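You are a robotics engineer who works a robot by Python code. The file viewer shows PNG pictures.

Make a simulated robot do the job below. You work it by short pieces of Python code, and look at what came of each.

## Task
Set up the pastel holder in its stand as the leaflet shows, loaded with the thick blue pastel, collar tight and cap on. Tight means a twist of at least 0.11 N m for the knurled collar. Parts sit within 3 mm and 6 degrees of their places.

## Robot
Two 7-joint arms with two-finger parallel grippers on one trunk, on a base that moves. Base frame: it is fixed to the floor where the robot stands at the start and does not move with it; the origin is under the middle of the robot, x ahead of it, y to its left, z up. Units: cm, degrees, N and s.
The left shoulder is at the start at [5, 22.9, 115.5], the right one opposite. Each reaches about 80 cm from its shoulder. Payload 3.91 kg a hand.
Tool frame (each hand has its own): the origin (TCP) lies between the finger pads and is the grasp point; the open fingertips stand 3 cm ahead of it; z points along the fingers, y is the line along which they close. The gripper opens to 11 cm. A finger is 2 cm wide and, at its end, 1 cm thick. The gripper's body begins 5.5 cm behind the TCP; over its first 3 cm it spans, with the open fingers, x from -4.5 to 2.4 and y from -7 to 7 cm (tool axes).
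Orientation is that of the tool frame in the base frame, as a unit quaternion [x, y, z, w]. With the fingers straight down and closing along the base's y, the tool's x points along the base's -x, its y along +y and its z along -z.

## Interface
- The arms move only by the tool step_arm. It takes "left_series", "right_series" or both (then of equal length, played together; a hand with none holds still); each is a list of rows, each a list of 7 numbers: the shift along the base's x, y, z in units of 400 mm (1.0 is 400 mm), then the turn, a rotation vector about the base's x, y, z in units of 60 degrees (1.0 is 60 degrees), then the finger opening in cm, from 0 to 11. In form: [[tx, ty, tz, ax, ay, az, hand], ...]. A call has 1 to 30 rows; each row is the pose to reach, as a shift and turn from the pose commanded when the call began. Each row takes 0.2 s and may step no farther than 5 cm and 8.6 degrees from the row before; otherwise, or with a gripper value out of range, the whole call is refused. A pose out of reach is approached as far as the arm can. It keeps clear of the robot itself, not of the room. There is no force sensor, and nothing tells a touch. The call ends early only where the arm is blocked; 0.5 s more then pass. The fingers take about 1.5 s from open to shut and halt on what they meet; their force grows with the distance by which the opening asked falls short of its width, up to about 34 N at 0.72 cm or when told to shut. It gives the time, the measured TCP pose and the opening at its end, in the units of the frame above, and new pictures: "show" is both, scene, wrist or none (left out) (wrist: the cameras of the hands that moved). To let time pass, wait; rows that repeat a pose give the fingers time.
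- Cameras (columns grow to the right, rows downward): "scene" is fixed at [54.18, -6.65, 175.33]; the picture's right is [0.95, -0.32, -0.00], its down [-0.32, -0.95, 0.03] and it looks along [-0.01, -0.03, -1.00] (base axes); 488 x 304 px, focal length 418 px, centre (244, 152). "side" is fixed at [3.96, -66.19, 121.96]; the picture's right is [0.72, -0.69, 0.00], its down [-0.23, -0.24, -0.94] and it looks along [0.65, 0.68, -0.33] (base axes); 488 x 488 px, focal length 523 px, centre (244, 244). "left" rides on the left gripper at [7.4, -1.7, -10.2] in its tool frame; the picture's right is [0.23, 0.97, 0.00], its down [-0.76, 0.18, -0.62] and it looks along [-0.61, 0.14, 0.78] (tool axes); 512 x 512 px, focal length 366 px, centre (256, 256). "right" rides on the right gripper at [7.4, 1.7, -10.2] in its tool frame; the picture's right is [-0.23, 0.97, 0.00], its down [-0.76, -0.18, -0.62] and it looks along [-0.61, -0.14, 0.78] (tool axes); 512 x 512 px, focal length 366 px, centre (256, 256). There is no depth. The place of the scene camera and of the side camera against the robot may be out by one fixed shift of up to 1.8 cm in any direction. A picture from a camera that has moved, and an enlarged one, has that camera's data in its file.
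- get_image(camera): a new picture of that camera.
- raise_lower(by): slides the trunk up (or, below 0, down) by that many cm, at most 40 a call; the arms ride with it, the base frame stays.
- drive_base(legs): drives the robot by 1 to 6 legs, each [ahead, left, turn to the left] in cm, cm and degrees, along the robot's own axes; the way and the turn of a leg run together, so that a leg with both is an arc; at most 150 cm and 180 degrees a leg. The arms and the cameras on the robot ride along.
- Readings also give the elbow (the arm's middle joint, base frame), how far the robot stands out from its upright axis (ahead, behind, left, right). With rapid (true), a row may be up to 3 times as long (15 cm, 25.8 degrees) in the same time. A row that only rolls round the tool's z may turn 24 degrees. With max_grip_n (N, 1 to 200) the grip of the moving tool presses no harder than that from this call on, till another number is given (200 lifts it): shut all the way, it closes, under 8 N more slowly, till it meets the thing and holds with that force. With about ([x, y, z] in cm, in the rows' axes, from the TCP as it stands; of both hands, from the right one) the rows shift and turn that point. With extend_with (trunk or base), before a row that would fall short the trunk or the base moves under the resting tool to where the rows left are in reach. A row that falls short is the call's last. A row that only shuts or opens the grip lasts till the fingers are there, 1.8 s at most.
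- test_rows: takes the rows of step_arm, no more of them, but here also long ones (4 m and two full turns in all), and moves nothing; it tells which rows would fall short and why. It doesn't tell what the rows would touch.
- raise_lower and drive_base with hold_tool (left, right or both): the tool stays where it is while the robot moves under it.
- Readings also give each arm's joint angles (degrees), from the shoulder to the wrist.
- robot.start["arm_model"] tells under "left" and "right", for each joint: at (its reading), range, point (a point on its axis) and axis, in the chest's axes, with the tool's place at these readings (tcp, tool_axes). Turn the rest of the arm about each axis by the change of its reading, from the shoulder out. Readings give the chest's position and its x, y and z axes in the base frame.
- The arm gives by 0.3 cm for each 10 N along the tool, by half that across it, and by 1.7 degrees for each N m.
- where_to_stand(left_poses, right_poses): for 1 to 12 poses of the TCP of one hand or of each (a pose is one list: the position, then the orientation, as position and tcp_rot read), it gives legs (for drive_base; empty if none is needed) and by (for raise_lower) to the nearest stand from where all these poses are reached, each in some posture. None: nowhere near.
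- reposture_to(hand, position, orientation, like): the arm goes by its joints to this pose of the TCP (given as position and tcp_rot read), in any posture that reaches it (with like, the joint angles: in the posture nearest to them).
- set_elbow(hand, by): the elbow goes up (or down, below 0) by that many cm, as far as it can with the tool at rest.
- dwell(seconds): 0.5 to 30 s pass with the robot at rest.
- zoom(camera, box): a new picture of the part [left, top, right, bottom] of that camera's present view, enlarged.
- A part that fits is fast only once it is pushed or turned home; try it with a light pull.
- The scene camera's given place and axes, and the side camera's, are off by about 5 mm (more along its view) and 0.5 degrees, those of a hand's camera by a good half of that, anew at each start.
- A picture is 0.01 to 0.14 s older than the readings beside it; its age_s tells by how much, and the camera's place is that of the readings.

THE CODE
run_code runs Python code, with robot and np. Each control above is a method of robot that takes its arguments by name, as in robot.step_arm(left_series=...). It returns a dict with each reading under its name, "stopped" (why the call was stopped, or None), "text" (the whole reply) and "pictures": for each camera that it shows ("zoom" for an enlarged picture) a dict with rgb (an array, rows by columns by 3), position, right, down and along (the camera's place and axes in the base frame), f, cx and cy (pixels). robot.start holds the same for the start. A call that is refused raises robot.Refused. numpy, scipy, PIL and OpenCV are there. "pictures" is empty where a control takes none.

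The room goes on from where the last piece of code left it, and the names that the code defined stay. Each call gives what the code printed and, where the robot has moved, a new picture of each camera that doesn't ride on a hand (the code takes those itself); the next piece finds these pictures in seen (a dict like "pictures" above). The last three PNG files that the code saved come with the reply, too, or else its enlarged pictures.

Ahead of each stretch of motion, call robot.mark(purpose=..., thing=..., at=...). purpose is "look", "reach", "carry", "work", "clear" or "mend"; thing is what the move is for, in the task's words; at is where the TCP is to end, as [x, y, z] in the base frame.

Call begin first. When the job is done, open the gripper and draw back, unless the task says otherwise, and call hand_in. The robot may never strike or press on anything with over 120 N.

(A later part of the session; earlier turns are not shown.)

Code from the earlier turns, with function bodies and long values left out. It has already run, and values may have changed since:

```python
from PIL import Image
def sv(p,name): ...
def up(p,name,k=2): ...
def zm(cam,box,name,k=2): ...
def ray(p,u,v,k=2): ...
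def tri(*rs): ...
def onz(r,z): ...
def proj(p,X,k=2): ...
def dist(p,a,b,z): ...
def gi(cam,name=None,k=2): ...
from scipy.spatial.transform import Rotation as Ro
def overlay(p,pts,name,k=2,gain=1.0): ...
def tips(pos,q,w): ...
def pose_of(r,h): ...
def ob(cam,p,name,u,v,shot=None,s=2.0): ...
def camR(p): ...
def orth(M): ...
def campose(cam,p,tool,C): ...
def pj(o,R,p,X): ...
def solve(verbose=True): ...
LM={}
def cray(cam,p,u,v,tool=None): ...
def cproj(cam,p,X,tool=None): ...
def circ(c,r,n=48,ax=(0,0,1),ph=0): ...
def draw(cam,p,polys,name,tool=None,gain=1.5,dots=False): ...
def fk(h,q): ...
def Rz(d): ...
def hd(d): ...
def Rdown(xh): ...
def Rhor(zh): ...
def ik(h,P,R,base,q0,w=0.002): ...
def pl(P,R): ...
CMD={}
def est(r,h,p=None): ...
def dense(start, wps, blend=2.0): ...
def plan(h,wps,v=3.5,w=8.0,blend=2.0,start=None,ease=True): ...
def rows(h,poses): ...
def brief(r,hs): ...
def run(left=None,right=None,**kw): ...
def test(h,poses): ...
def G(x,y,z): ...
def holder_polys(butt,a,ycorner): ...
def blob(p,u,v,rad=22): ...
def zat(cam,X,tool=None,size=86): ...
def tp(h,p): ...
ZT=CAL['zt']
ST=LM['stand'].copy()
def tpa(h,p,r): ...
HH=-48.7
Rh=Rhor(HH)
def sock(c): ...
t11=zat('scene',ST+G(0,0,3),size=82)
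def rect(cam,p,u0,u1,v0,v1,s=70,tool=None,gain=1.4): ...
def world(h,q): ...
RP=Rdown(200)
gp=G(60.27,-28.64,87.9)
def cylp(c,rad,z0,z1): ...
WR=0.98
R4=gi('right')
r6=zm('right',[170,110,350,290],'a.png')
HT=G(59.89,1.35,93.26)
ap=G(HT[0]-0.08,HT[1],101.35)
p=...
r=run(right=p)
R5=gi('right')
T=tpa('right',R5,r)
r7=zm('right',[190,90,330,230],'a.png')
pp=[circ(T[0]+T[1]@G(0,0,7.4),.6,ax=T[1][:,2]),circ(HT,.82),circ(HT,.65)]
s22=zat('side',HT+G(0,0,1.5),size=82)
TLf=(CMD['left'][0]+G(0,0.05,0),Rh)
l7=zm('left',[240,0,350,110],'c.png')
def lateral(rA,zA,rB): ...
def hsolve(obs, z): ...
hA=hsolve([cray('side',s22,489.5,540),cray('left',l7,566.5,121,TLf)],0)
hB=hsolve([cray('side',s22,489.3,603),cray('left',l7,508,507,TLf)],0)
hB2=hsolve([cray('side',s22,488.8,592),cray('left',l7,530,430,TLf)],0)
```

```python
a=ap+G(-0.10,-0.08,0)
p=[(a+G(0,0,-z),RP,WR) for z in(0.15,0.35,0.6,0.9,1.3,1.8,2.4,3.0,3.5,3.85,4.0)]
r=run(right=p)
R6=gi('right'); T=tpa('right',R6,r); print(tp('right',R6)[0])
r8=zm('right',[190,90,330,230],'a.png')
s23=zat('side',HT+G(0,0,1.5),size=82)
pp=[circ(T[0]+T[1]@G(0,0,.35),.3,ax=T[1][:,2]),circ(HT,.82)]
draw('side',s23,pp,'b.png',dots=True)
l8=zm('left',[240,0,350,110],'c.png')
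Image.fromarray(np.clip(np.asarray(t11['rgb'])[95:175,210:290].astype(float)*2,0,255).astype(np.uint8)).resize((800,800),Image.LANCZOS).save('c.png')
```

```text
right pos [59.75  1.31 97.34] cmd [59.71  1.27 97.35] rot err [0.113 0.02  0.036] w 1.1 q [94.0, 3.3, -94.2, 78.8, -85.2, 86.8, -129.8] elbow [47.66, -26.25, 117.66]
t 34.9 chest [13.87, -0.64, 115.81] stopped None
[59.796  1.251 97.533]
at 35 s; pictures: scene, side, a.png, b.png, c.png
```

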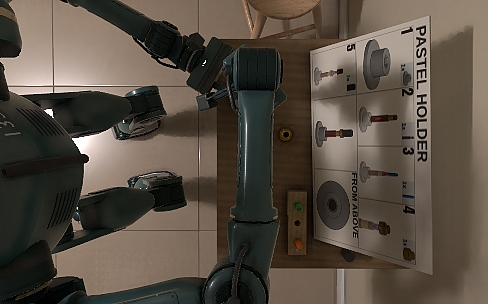

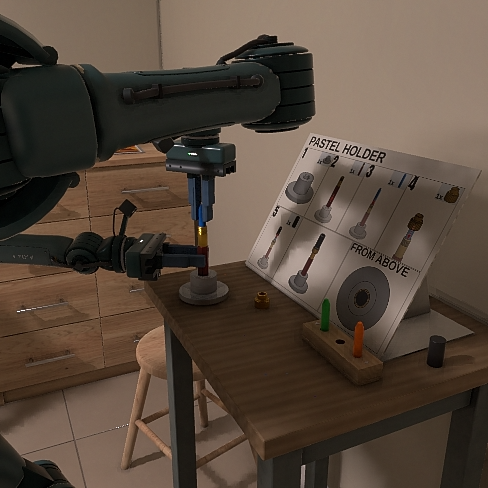

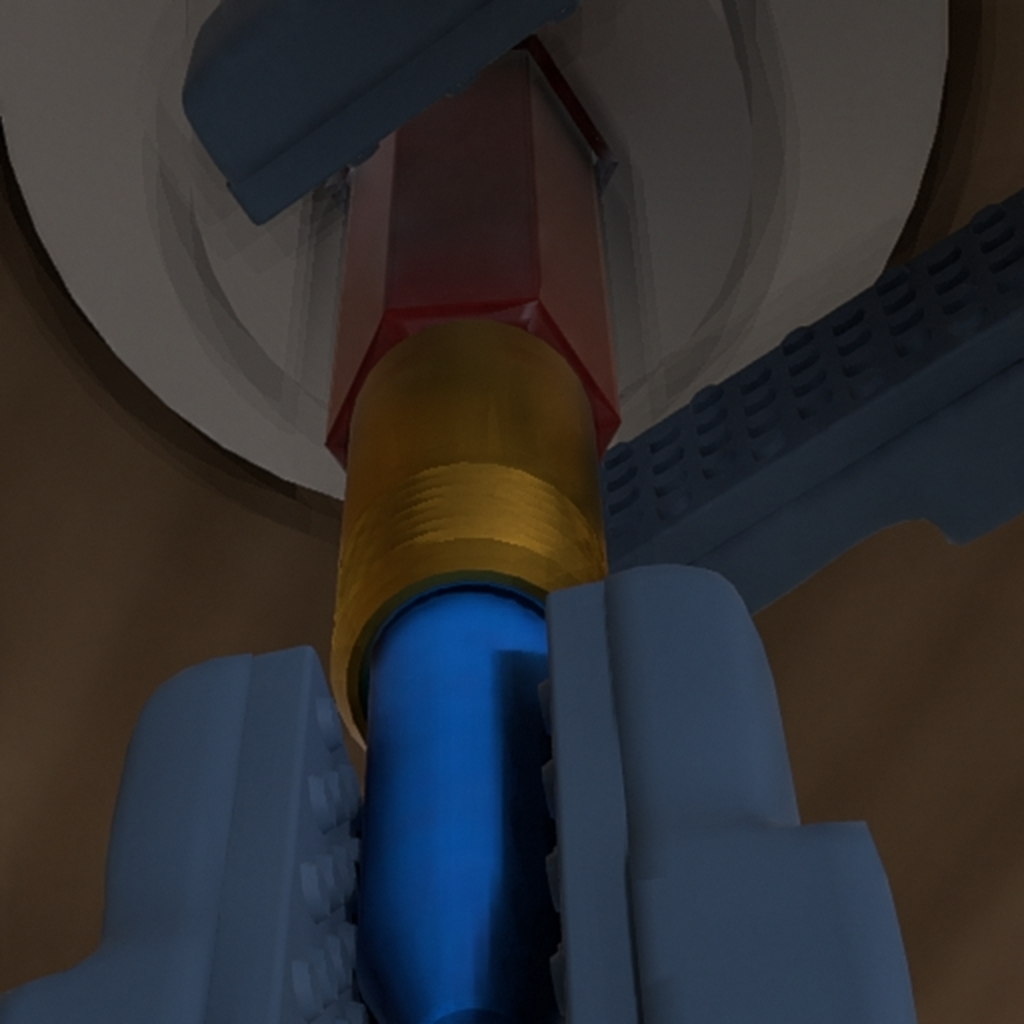

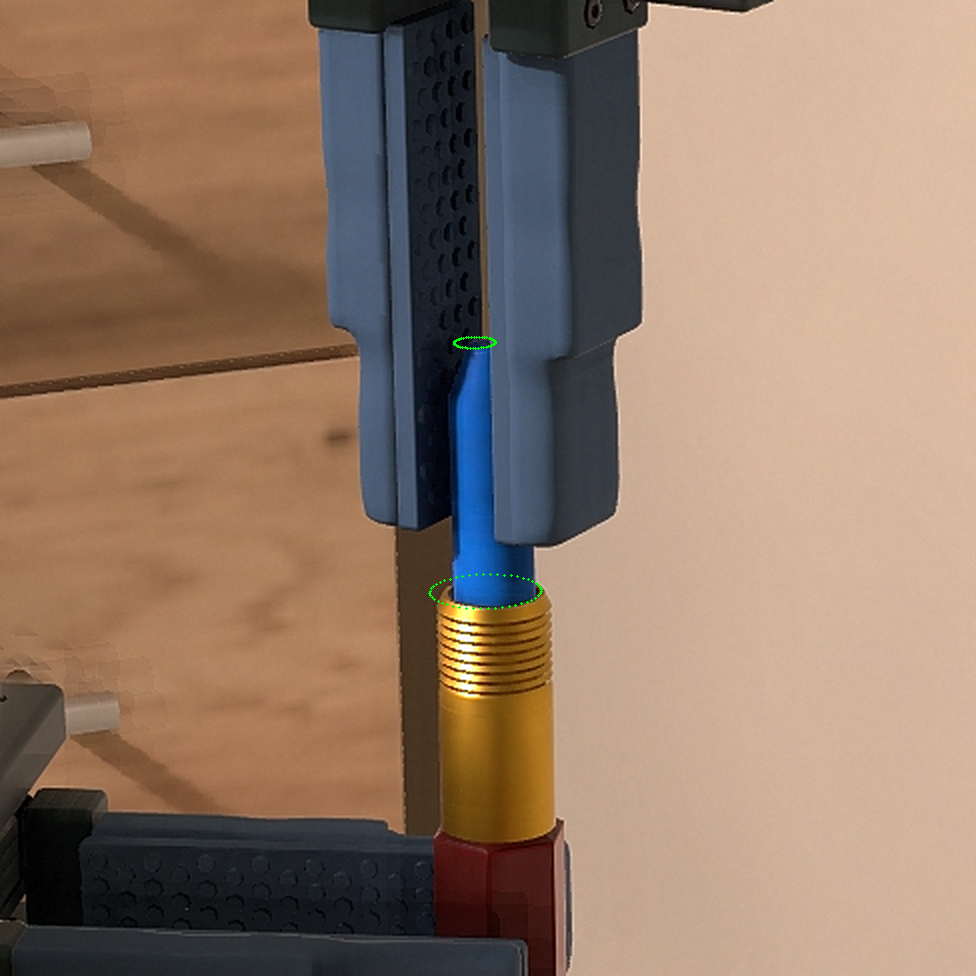

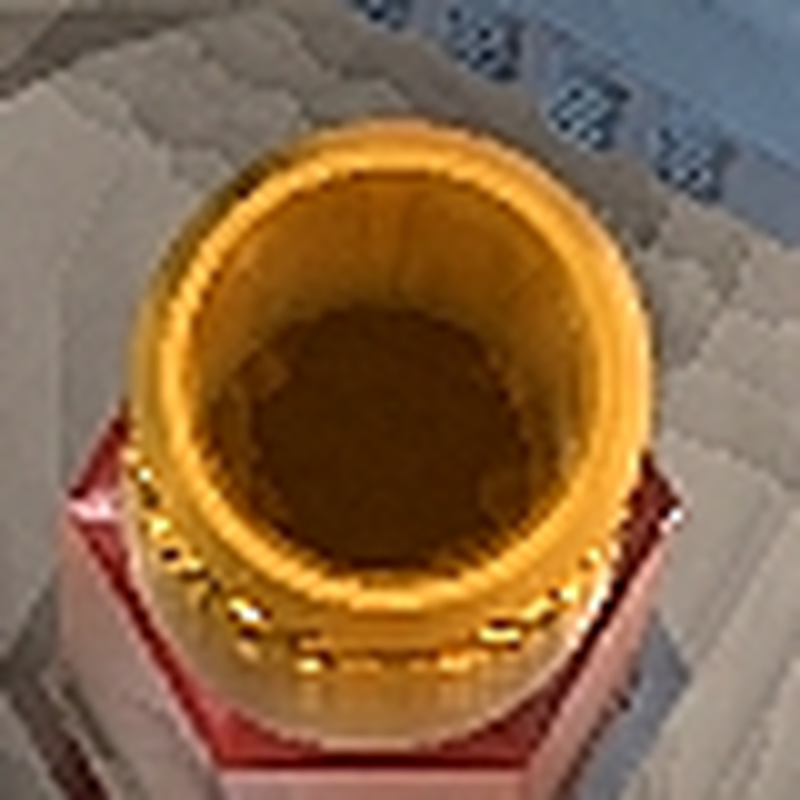

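```python
C0=LM['collar'].copy(); AX=G(59.908,1.263,0)
Pr=CMD['right'][0]; gc=G(C0[0]-0.07,C0[1],83.08)
pR=[(Pr,RP,3.0),(Pr+G(0,0,0.3),RP,4.6)]
pR+=plan('right',[(Pr+G(0,0,4.6),RP,4.6),(G(gc[0],gc[1],100.0),RP,4.6),(gc+G(0,0,3.2),RP,4.6)],v=3.0,blend=1.5,start=list(pR[-1]))
bL=CMD['left'][0]; pLf=[(bL,Rh,3.4)]*3+[(bL,Rh,4.6)]
for t in (0.05,0.15,0.3,0.45,0.6,0.75,0.88,0.96,1):
    h=HH+30*t; pLf.append((G(AX[0],AX[1],87.48+0.6*t)-(2.42-0.6*t)*hd(h),Rhor(h),4.6))
print(len(pR),len(pLf),[x[0] for x in pR])
n=len(pR); pLf+= [pLf[-1]]*(n-len(pLf))
print(robot.test_rows(left_series=rows('left',pLf),right_series=rows('right',pR))['text'])
chk=[pR[1],pR[4],(G(*HT[:2],95.1),Rdown(235),4.6)]+[(G(*HT[:2],95.1),Rdown(235-k*30),4.6) for k in range(1,12)]
print(robot.test_rows(left_series=rows('left',[pLf[-1]]*len(chk)),right_series=[r_[:3]+[0,0,(0 if i<2 else (35-30*(i-2))/60)]+r_[6:] for i,r_ in enumerate(rows('right',chk))])['text'])
```

```text
14 13 [array([59.71,  1.27, 97.35]), array([59.71,  1.27, 97.65]), array([59.71 ,  1.27 , 99.019]), array([ 59.913,   0.791, 101.585]), array([ 60.959,  -1.685, 101.405]), array([ 62.011,  -4.171, 100.946]), array([ 63.062,  -6.658, 100.487]), array([64.046, -8.985, 99.625]), array([64.179, -9.299, 96.958]), array([64.179, -9.299, 94.22 ]), array([64.179, -9.299, 91.482]), array([64.179, -9.299, 88.744]), array([64.179, -9.299, 87.101]), array([64.179, -9.299, 86.28 ])]
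every row is in reach
every row is in reach
at 35 s; pictures: scene, side
```

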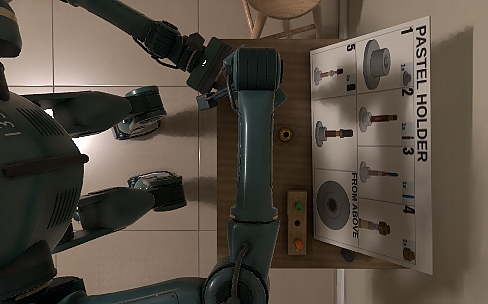

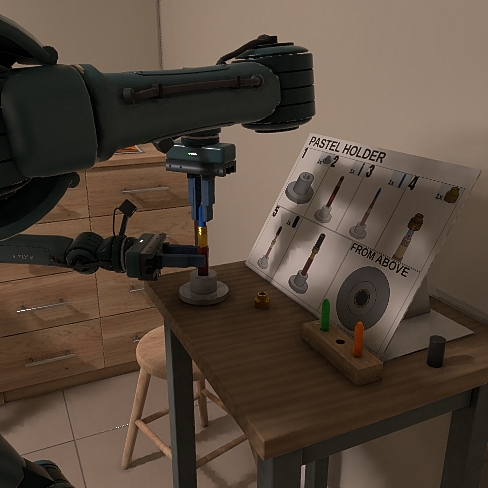

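```python
robot.mark(purpose='clear',thing='thick blue pastel',at=list(map(float,Pr)))
r=run(right=[(Pr,RP,4.6)])
s24=zat('side',HT+G(0,0,1.5),size=82); draw('side',s24,pp,'a.png',dots=True)
robot.mark(purpose='reach',thing='knurled collar',at=list(map(float,gc)))
r=run(left=pLf[2:],right=pR[2:])
R7=gi('right'); T=tpa('right',R7,r); print(tp('right',R7)[0])
r9=zm('right',[160,70,360,270],'b.png')
draw('right',r9,cylp(C0,1.35,ZT,ZT+1.4)+[circ(C0,.82),circ(C0,.63)],'b.png',T,dots=True)
L10=gi('left'); TLf=tpa('left',L10,r); print(tp('left',L10)[0])
Rl=CMD['left'][1]
draw('left',L10,holder_polys(TLf[0]+Rl@G(-6.9,0,1.82),G(0,0,1),hd(-18.7))+sock(ST),'c.png',TLf)
```

```text
right pos [59.75  1.31 97.33] cmd [59.71  1.27 97.35] rot err [0.113 0.02  0.036] w 4.62 q [93.9, 3.3, -94.2, 78.8, -85.2, 86.8, -129.8] elbow [47.66, -26.25, 117.66]
t 35.9 chest [13.87, -0.64, 115.81] stopped None
left pos [58.29  1.84 88.18] cmd [58.184  1.847 88.08 ] rot err [ 0.013  0.08  -0.185] w 4.6 q [3.2, 26.2, -51.3, 114.4, -65.6, -41.8, -97.5] elbow [24.79, 33.77, 87.51]
right pos [64.32 -9.37 86.24] cmd [64.179 -9.299 86.28 ] rot err [0.093 0.133 0.036] w 4.62 q [83.9, 15.1, -100.6, 75.8, -92.6, 76.7, -143.4] elbow [46.24, -32.66, 111.84]
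t 40.0 chest [13.87, -0.65, 115.85] stopped None
[64.157 -9.43  86.444]
[58.247  1.949 88.024]
at 40 s; pictures: scene, side, a.png, b.png, c.png
```

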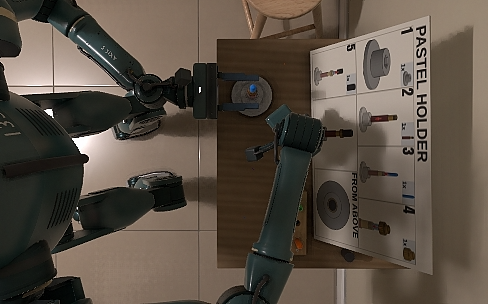

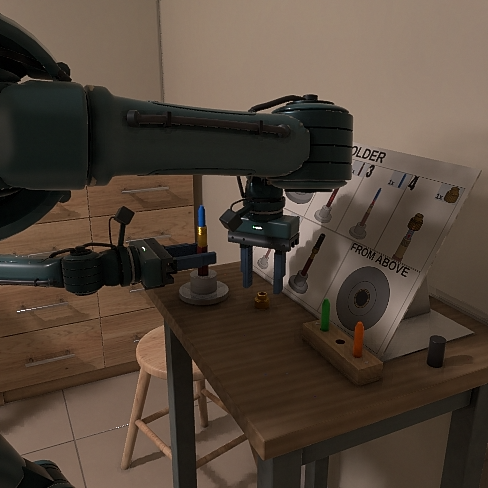

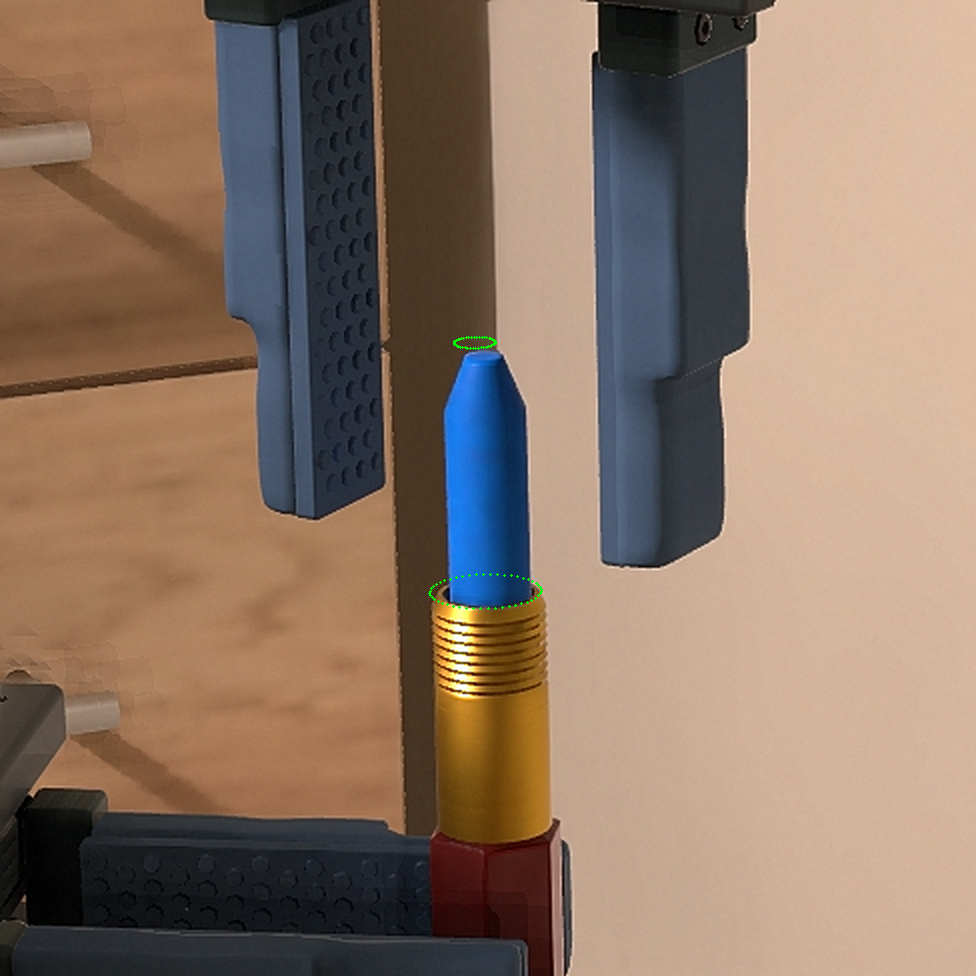

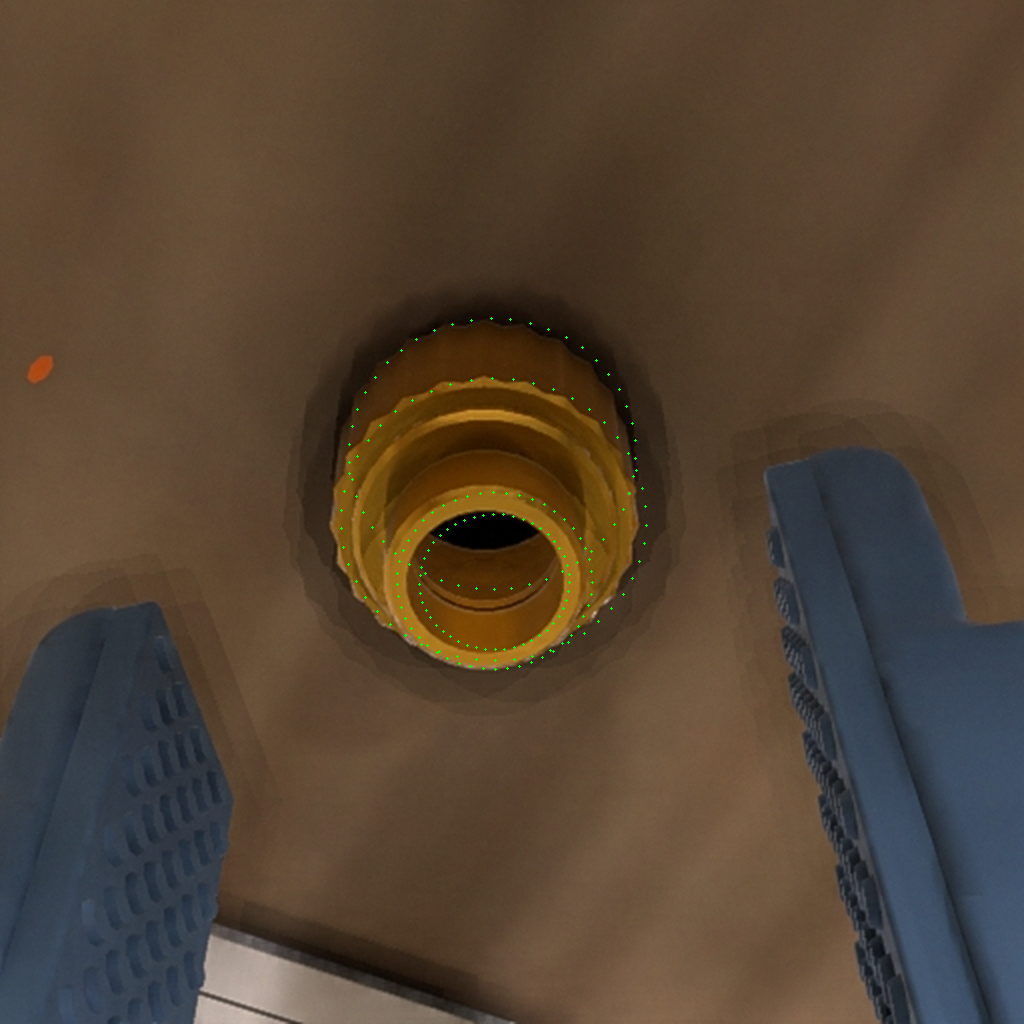

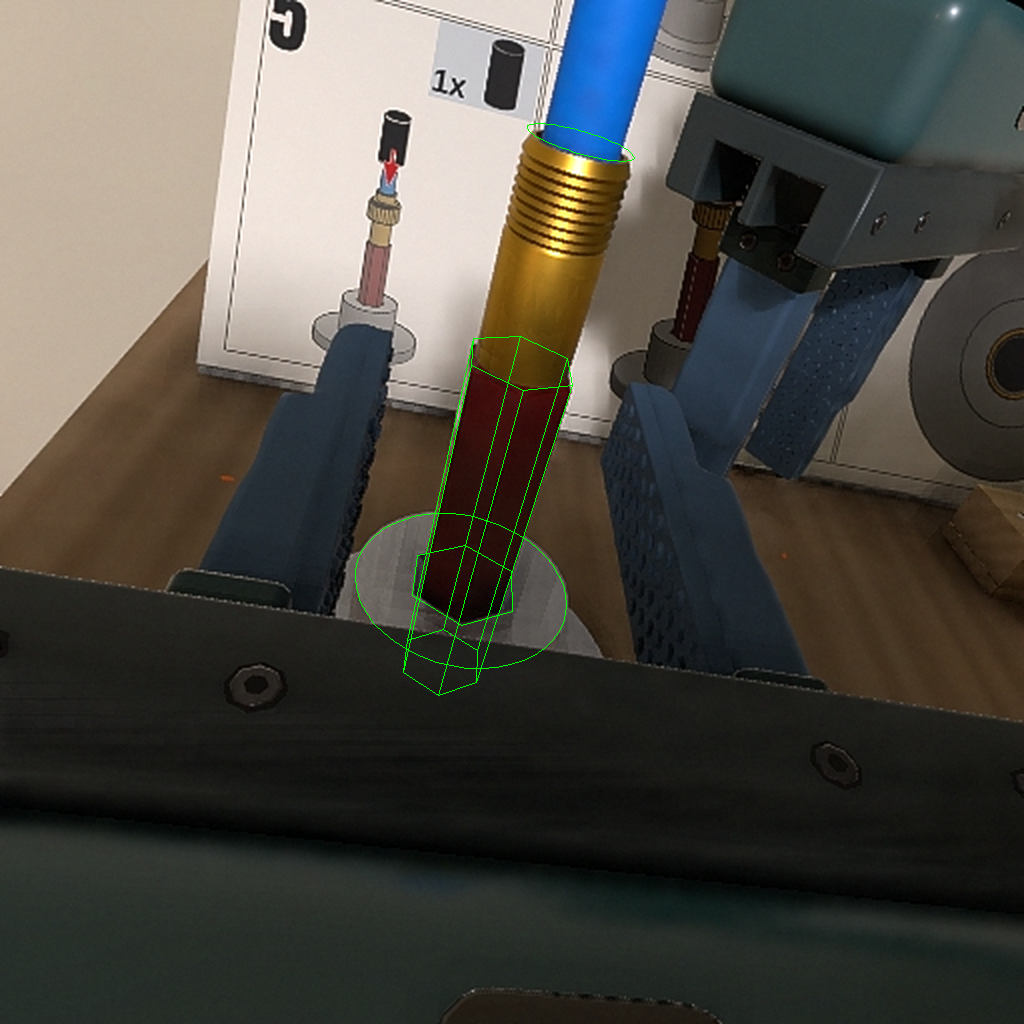

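```python
PL=CMD['left'][0]
pR=plan('right',[(gc,RP,4.6)],v=1.3)
r=run(right=pR,left=[(PL,Rl,w) for w in (3.6,2.6,2.0,1.35)])
R8=gi('right'); T=tpa('right',R8,r); print(tp('right',R8)[0])
r10=zm('right',[160,110,360,310],'a.png')
draw('right',r10,[circ(T[0]+T[1]@G(0,0,z),rad,ax=T[1][:,2]) for z,rad in((3.26,1.35),(1.86,1.35),(.8,.82),(.8,.63))],'a.png',T,dots=True)
t12=zat('scene',ST+G(0,0,3),size=82); draw('scene',t12,sock(ST)+[circ(G(*ST[:2],96.83),.3)],'b.png')
s25=zat('side',C0,size=90); draw('side',s25,[[X] for X in tips(T[0],Ro.from_matrix(T[1]).as_quat(),4.74)],'c.png',gain=2.2)
```

```text
left pos [58.29  1.85 88.18] cmd [58.184  1.847 88.08 ] rot err [ 0.013  0.08  -0.185] w 1.71 q [3.2, 26.2, -51.3, 114.4, -65.6, -41.8, -97.6] elbow [24.79, 33.77, 87.51]
right pos [64.22 -9.43 83.1 ] cmd [64.179 -9.299 83.08 ] rot err [0.206 0.153 0.036] w 4.62 q [80.9, 14.0, -102.0, 73.3, -94.5, 73.9, -144.3] elbow [46.44, -32.05, 110.62]
t 41.3 chest [13.87, -0.64, 115.85] stopped None
[64.185 -9.385 83.307]
at 41 s; pictures: scene, side, a.png, b.png, c.png
```

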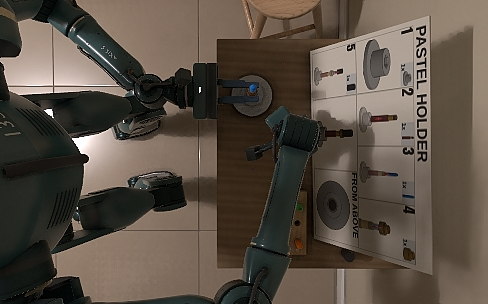

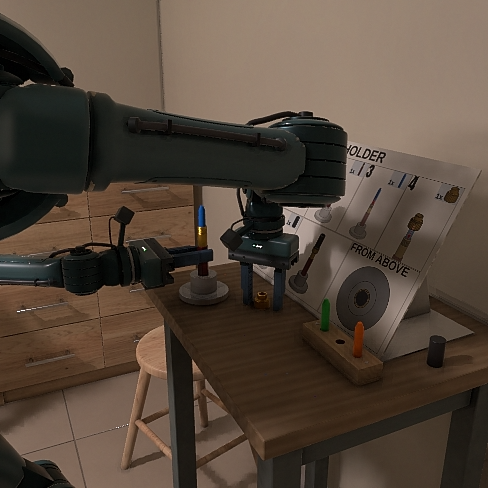

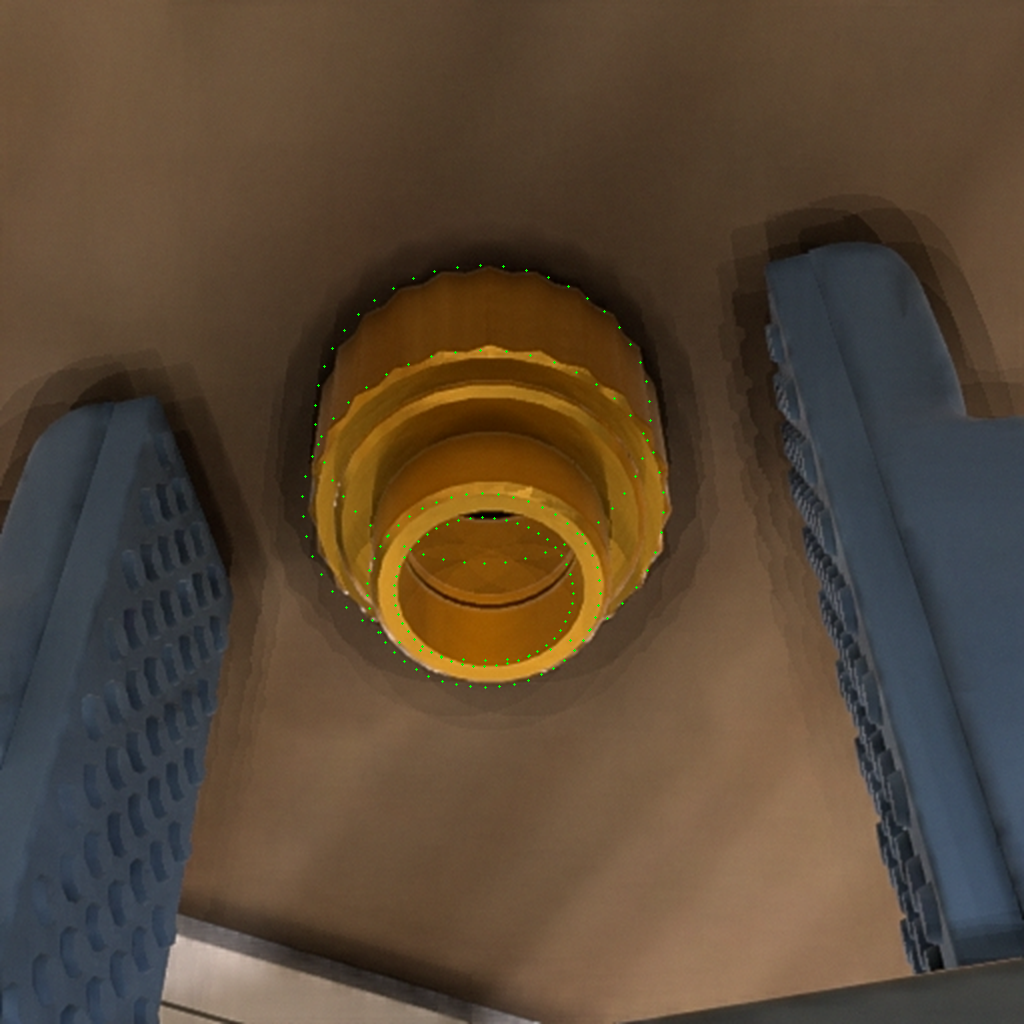

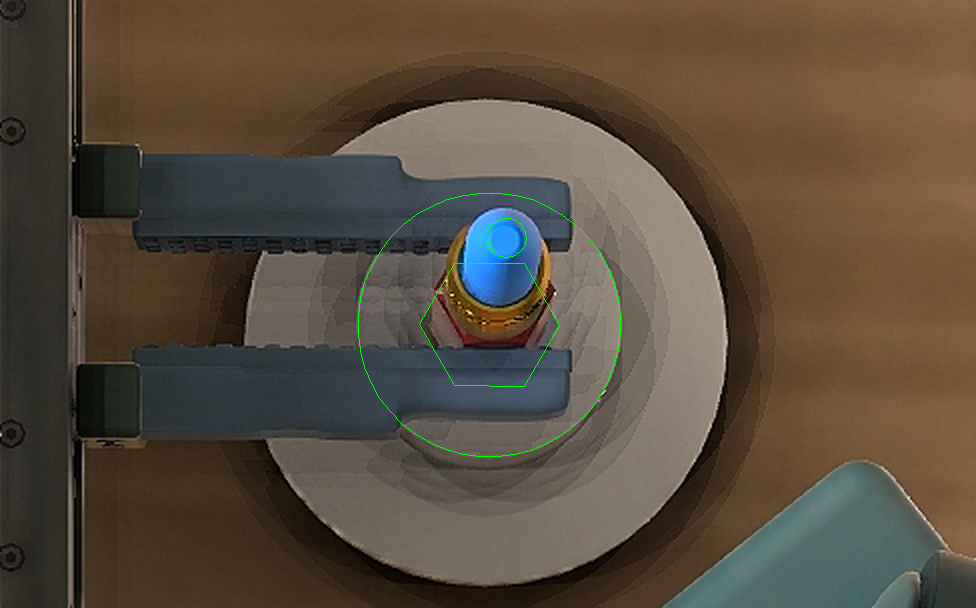

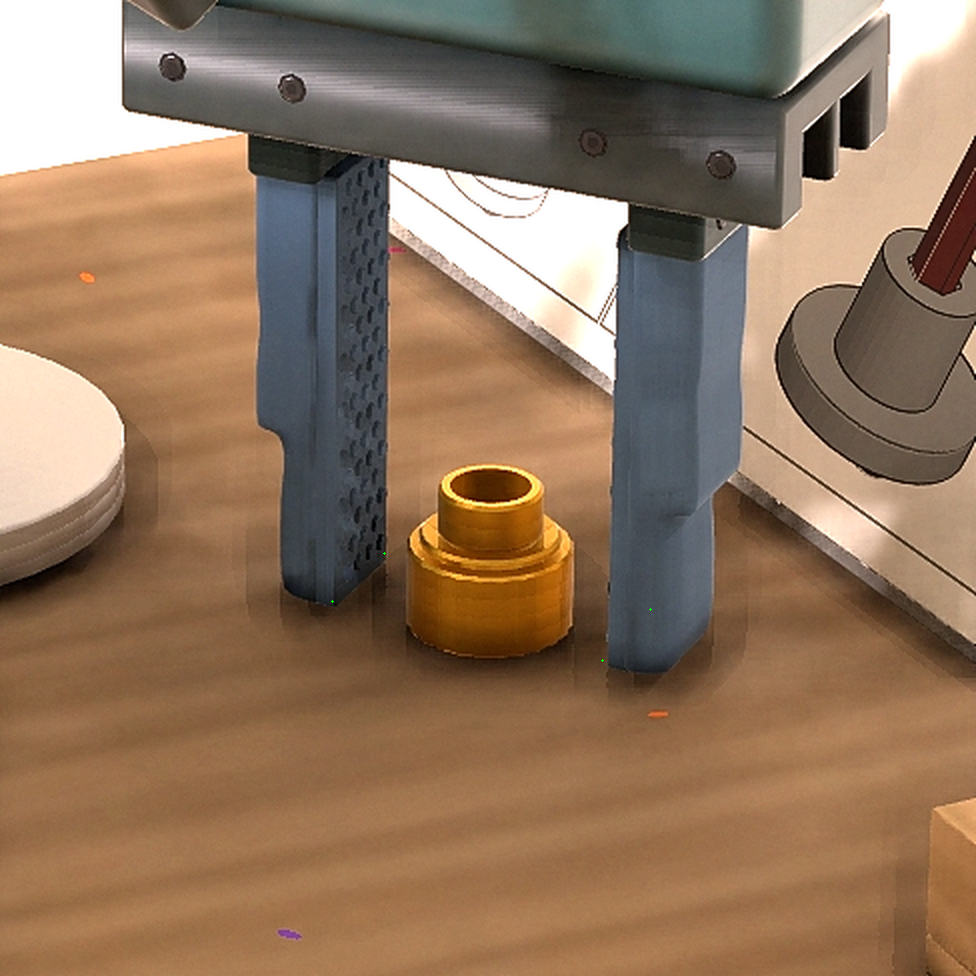

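```python
WC=2.3
r=run(right=[(gc,RP,3.2),(gc,RP,WC),(gc,RP,WC)])
assert 2.45<r['right_width']<2.8
RC=Rdown(233); ac=G(59.74,1.33,100.55)
p=plan('right',[(gc+G(0,0,10),RP,WC),(gc+G(0,0.5,18.3),Rdown(212),WC),(ac+G(0,0,1.2),RC,WC),(ac,RC,WC)],v=3.0,blend=1.5)
print([x[0] for x in p]); test('right',p)
robot.mark(purpose='carry',thing='knurled collar',at=[float(ac[0]),float(ac[1]),95.4])
r=run(right=p)
R9=gi('right'); T=tpa('right',R9,r); print(tp('right',R9)[0])
PT=G(59.9,1.32,96.83)
pp=[circ(T[0]+T[1]@G(0,0,z),rad,ax=T[1][:,2]) for z,rad in((3.26,1.33),(.8,.82))]+[circ(PT,.3),circ(HT,.75)]
r11=zm('right',[170,100,350,280],'a.png'); draw('right',r11,pp,'a.png',T,dots=True)
s26=zat('side',PT,size=82); draw('side',s26,pp,'b.png',dots=True)
l9=zm('left',[230,0,360,130],'c.png')
```

```text
right pos [64.22 -9.42 83.09] cmd [64.179 -9.299 83.08 ] rot err [0.113 0.02  0.036] w 2.55 q [80.8, 14.0, -102.0, 73.3, -94.5, 73.9, -144.3] elbow [46.44, -32.05, 110.62]
t 42.7 chest [13.87, -0.64, 115.85] stopped None
[array([64.179, -9.299, 84.504]), array([64.179, -9.299, 87.353]), array([64.179, -9.299, 90.202]), array([64.179, -9.277, 93.051]), array([64.179, -9.13 , 95.896]), array([64.179, -8.958, 98.74 ]), array([ 63.874,  -8.111, 101.265]), array([ 62.743,  -5.522, 101.5  ]), array([ 61.6  ,  -2.914, 101.595]), array([ 60.457,  -0.306, 101.69 ]), array([ 59.795,   1.203, 101.352]), array([ 59.74,   1.33, 100.55])]
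every row is in reach
right pos [ 59.67   1.33 100.61] cmd [ 59.74   1.33 100.55] rot err [ 0.307 -0.103  0.079] w 2.55 q [97.0, 3.2, -92.1, 78.5, -82.7, 89.5, -163.0] elbow [47.66, -26.01, 119.69]
t 45.4 chest [13.92, -0.62, 115.75] stopped None
[ 59.777   1.409 100.714]
at 45 s; pictures: scene, side, a.png, b.png, c.png
```

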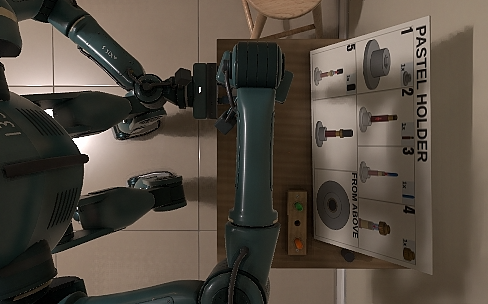

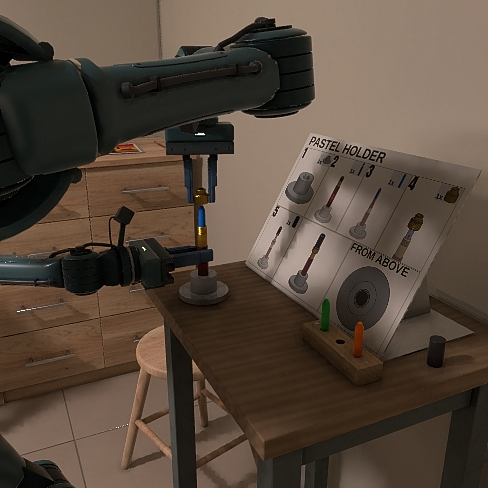

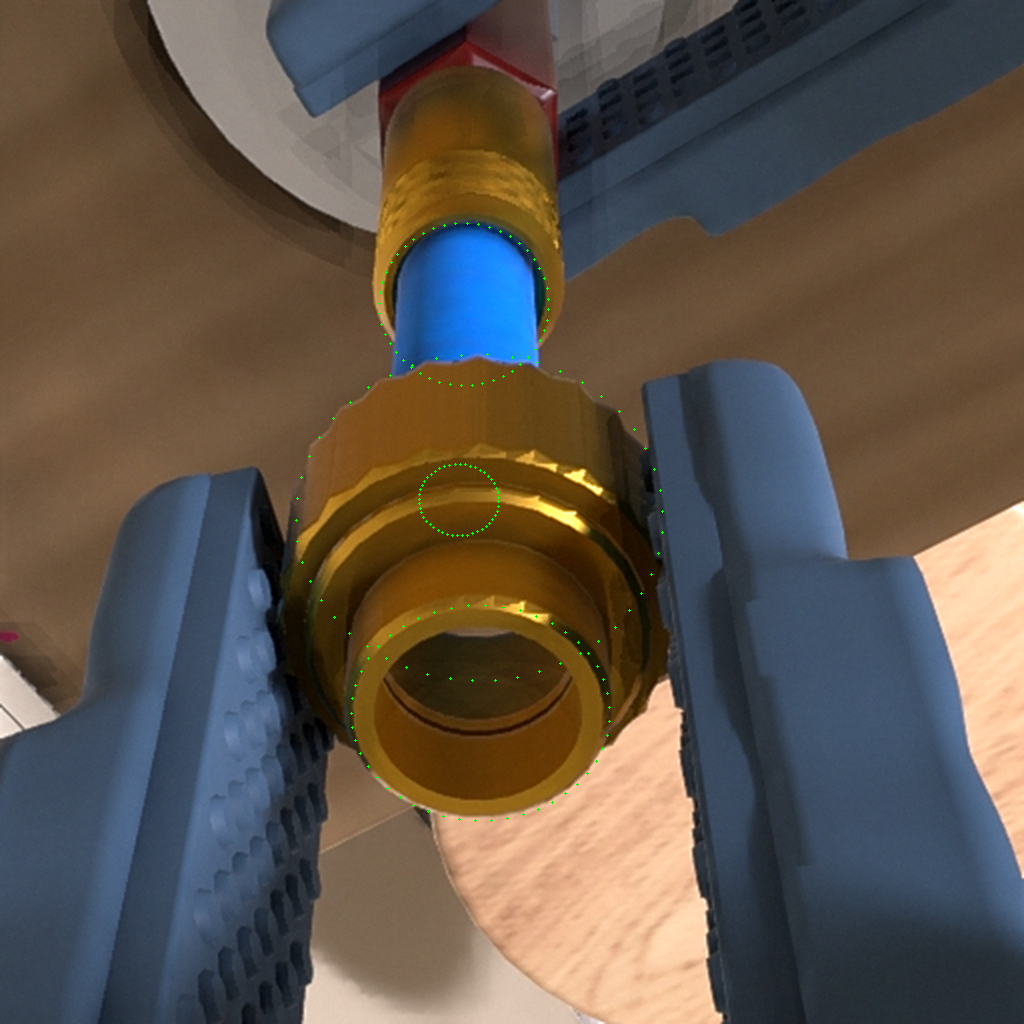

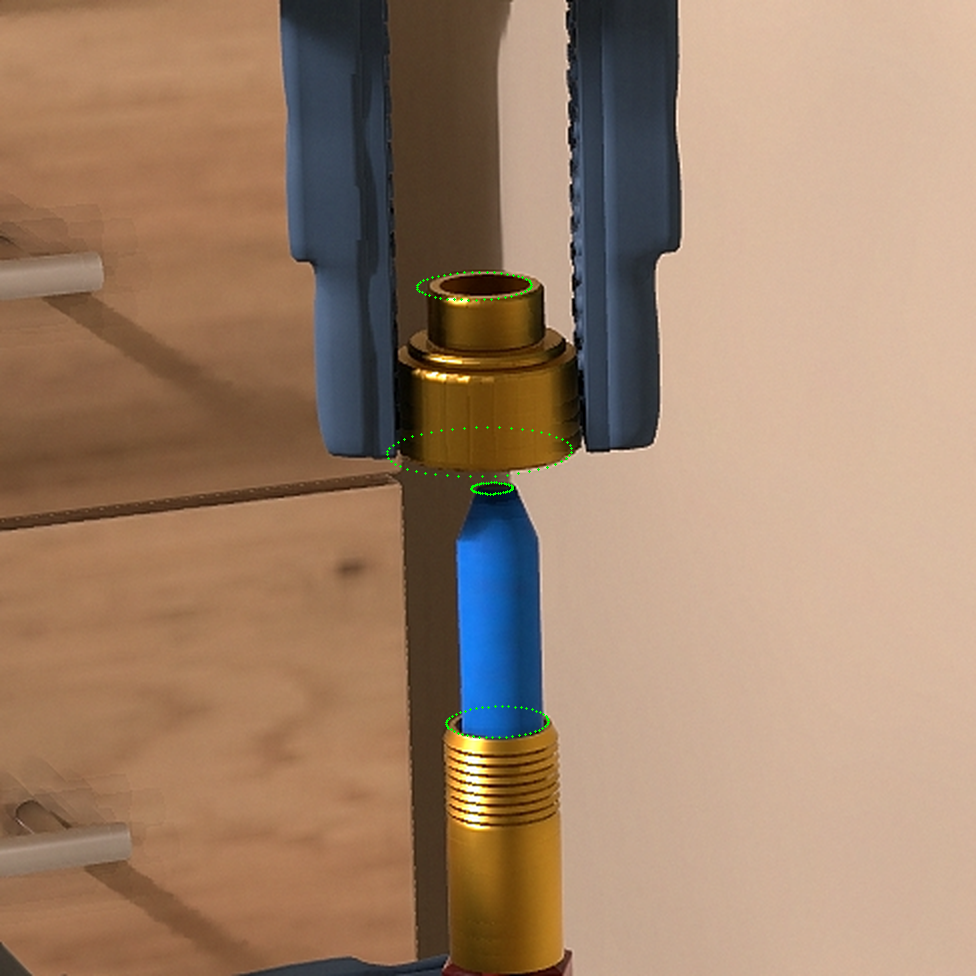

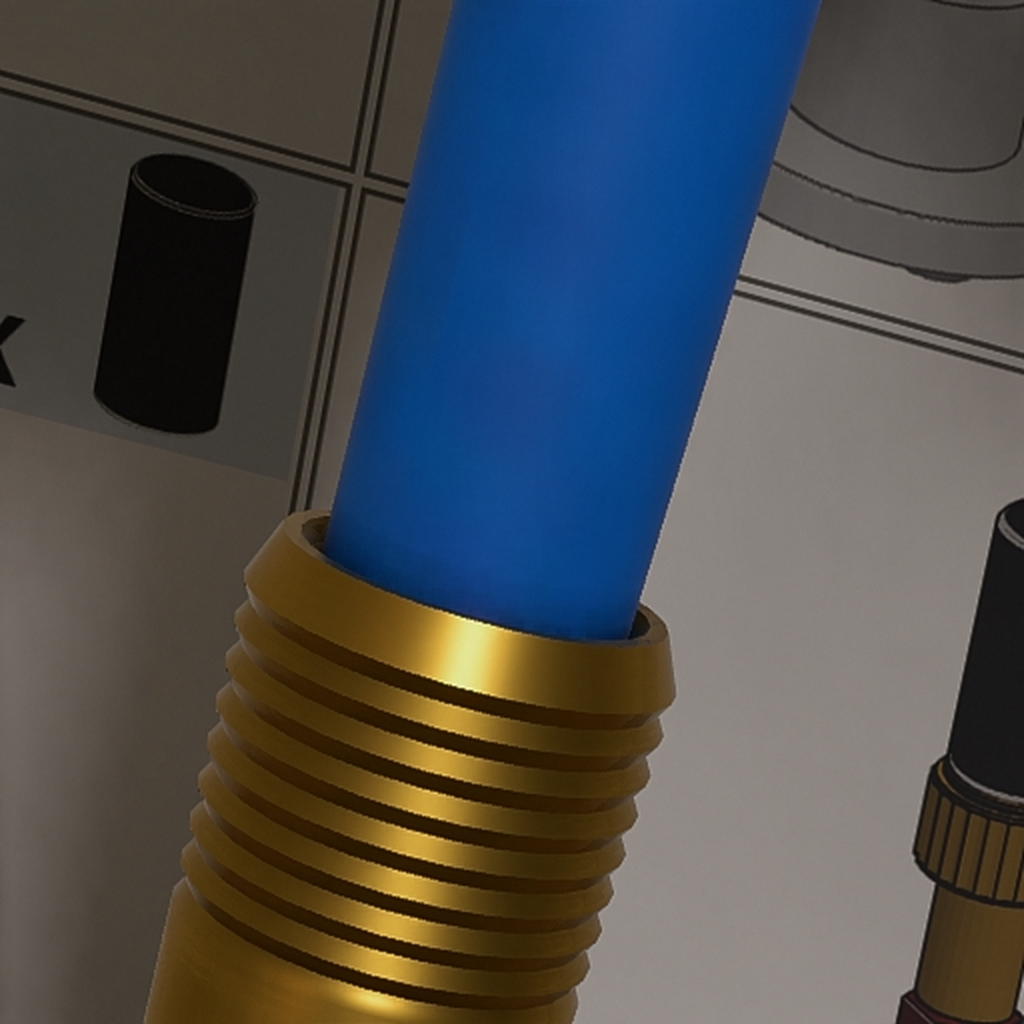

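```python
a=G(59.83,1.34,0)
p=[(a+G(0,0,z),RC,WC) for z in(100.3,99.8,99.1,98.4,97.8,97.3,96.95,96.8)]
r=run(right=p)
R10=gi('right'); T=tpa('right',R10,r); print(tp('right',R10)[0])
s27=zat('side',PT-G(0,0,3),size=82); draw('side',s27,[],'b.png')
l10=zm('left',[215,0,375,160],'c.png')
r12=zm('right',[170,100,350,280],'a.png')
```

```text
right pos [59.88  1.26 96.75] cmd [59.83  1.34 96.8 ] rot err [ 0.307 -0.103  0.079] w 2.55 q [93.5, 3.2, -94.6, 78.8, -85.6, 86.1, -162.7] elbow [47.88, -26.11, 117.4]
t 47.4 chest [13.91, -0.62, 115.75] stopped None
[59.77   1.323 97.024]
at 47 s; pictures: scene, side, b.png, c.png, a.png
```

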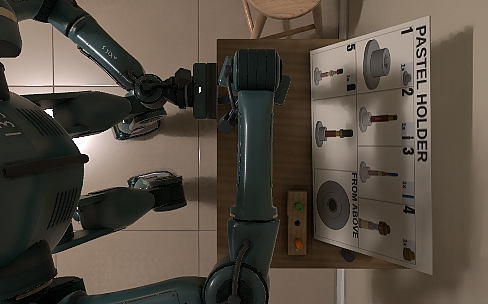

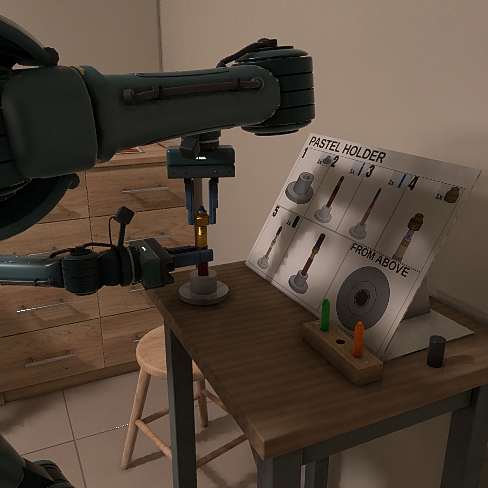

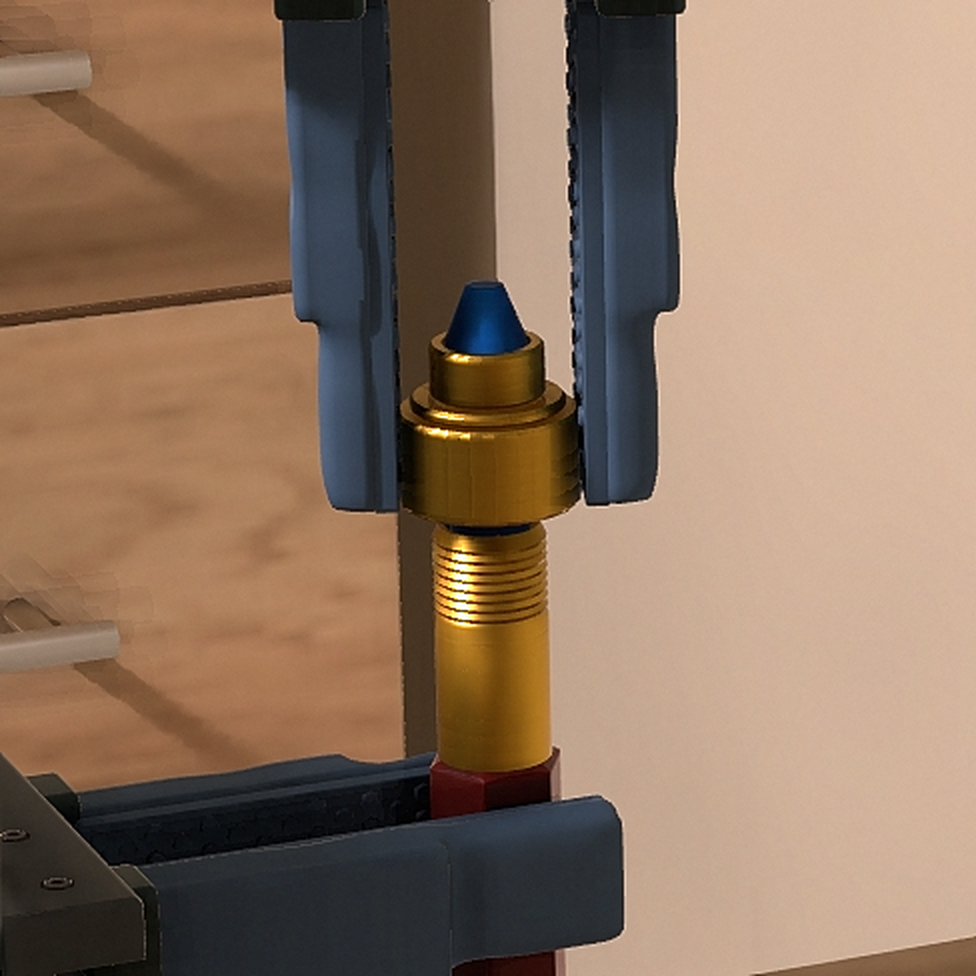

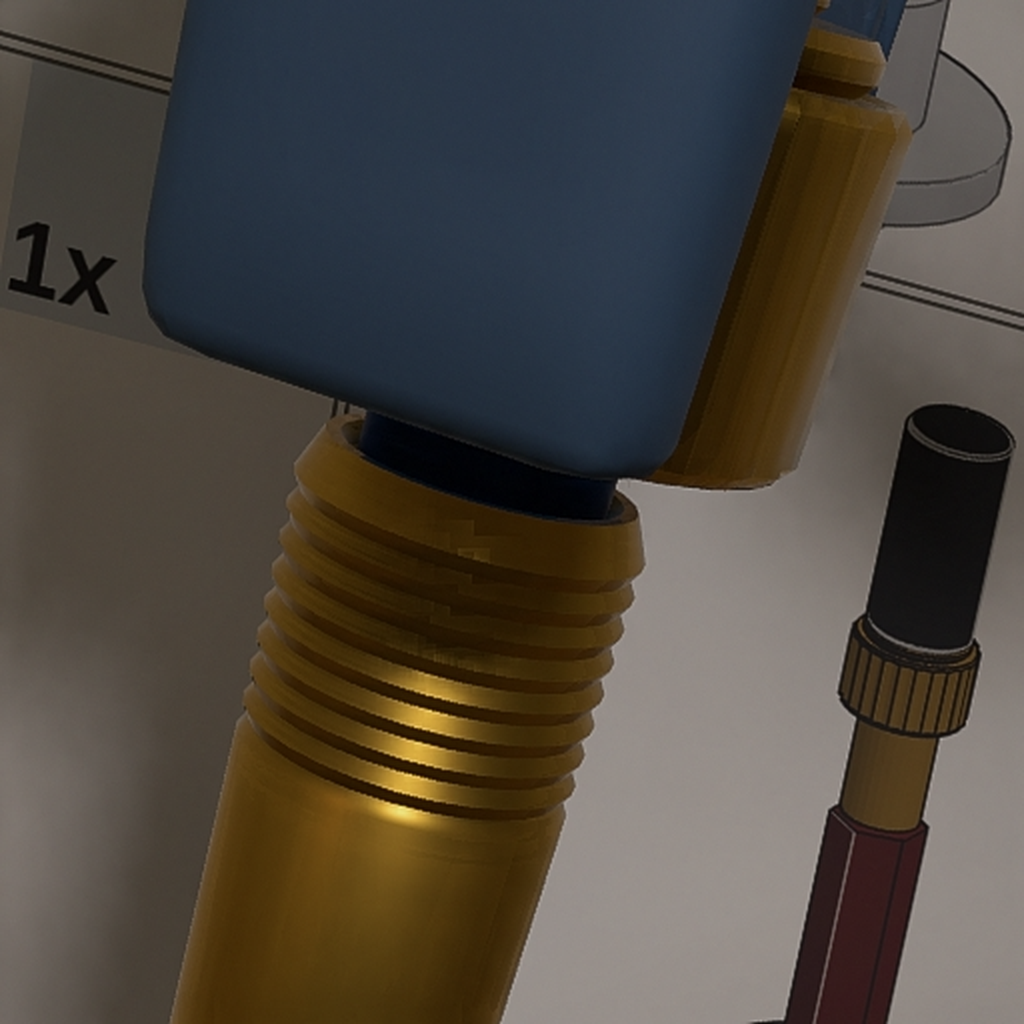

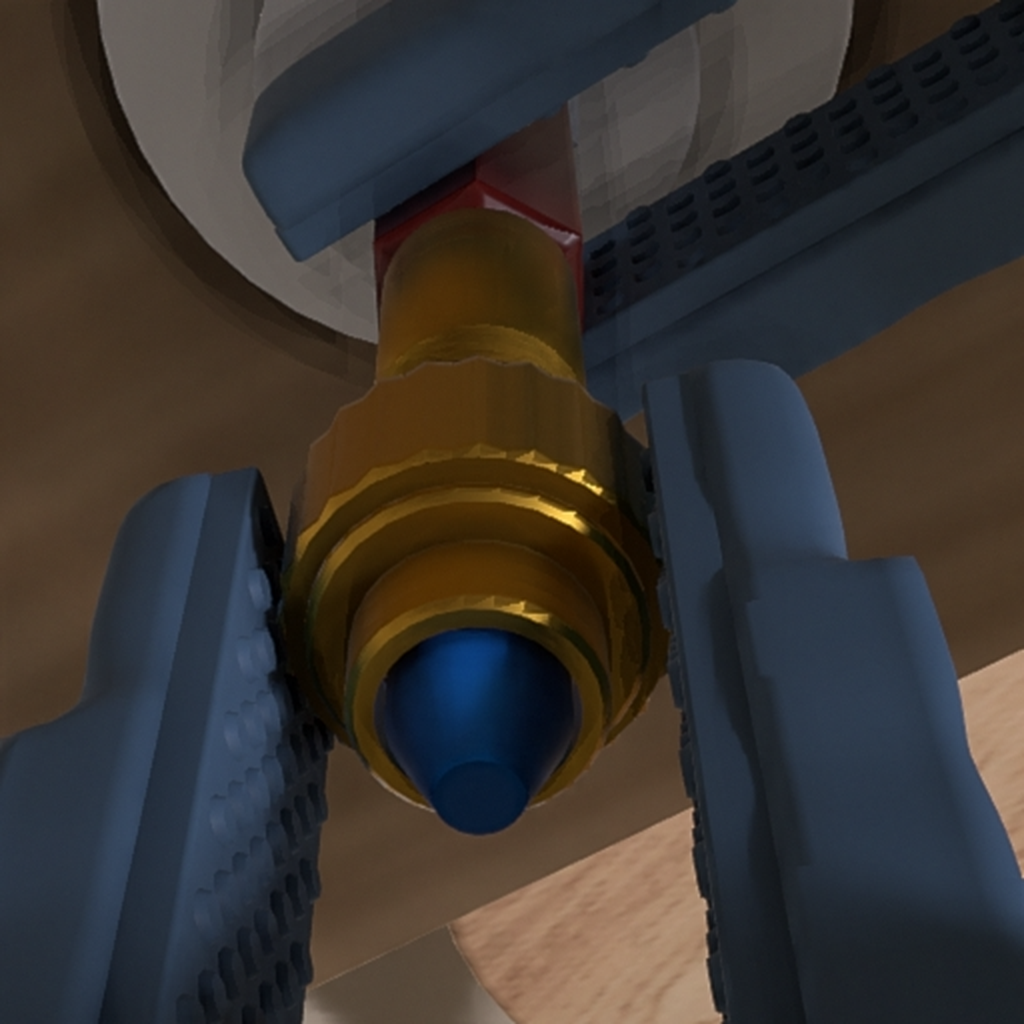

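```python
TLf=(G(58.22,1.90,88.09),Rl)
def latoff(ray_,X):
    o,d=ray_; n=np.array([-d[1],d[0]]); n/=np.linalg.norm(n); return float(n@(o[:2]-np.array(X)[:2]))
def zat_(ray_,X):
    o,d=ray_; return o[2]+d[2]*((np.array(X)[:2]-o[:2])@d[:2])/(d[:2]@d[:2])
for n,uv in dict(cR1=(797,472),cR2=(910,135),neckR=(885,60),hR1=(565,820),hR2=(502,1020),hL1=(236,735),hL2=(175,1020),topL=(328,420),topR=(637,512)).items():
    rr=cray('left',l10,*uv,TLf); print(n,round(latoff(rr,ST),3),round(zat_(rr,ST),2))
for n,uv in dict(cL=(400,470),cR=(581,470),hL=(436,680),hR=(550,680),nL=(430,370),nR=(545,370),cbot=(490,527),top=(486,284)).items():
    rr=cray('side',s27,*uv); print(n,round(latoff(rr,ST),3),round(zat_(rr,ST),2))
```

```text
cR1 -1.376 93.56
cR2 -1.361 94.88
neckR -1.164 95.09
hR1 -0.852 91.78
hR2 -0.853 90.7
hL1 0.842 91.73
hL2 0.827 90.2
topL 0.747 93.21
topR -0.74 93.2
cL 1.261 94.07
cR -1.386 94.0
hL 0.839 90.8
hR -0.848 90.74
nL 0.775 95.58
nR -0.898 95.54
cbot -0.028 93.15
top -0.077 96.86
at 47 s; pictures: none, as the robot has not moved
```

```python
a=G(59.79,1.385,0)
p=[(a+G(0,0,z),RC,WC) for z in(96.7,96.45,96.15,95.9,95.75)]
r=run(right=p)
def looks(tag=''):
    global R11,s28,l11,r13
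    R11=gi('right'); print('cam-derived',tp('right',R11)[0])
    s28=zat('side',PT-G(0,0,3),size=82); draw('side',s28,[],'b.png')
    l11=zm('left',[200,0,380,180],'c.png'); draw('left',l11,[[G(*ST[:2],z)-0.84*hd(-18.7)] for z in np.arange(91,93.3,.2)],'c.png',TLf,gain=1.8)
    r13=zm('right',[170,100,350,280],'a.png'); draw('right',r13,[],'a.png',gain=1.6)
looks()
```

```text
right pos [59.92  1.26 95.77] cmd [59.79   1.385 95.75 ] rot err [ 0.307 -0.103  0.079] w 2.53 q [92.6, 3.1, -95.2, 78.6, -86.4, 85.3, -162.7] elbow [48.1, -26.22, 116.92]
t 49.0 chest [13.9, -0.62, 115.74] stopped None
cam-derived [59.855  1.356 95.951]
at 49 s; pictures: scene, side, b.png, c.png, a.png
```

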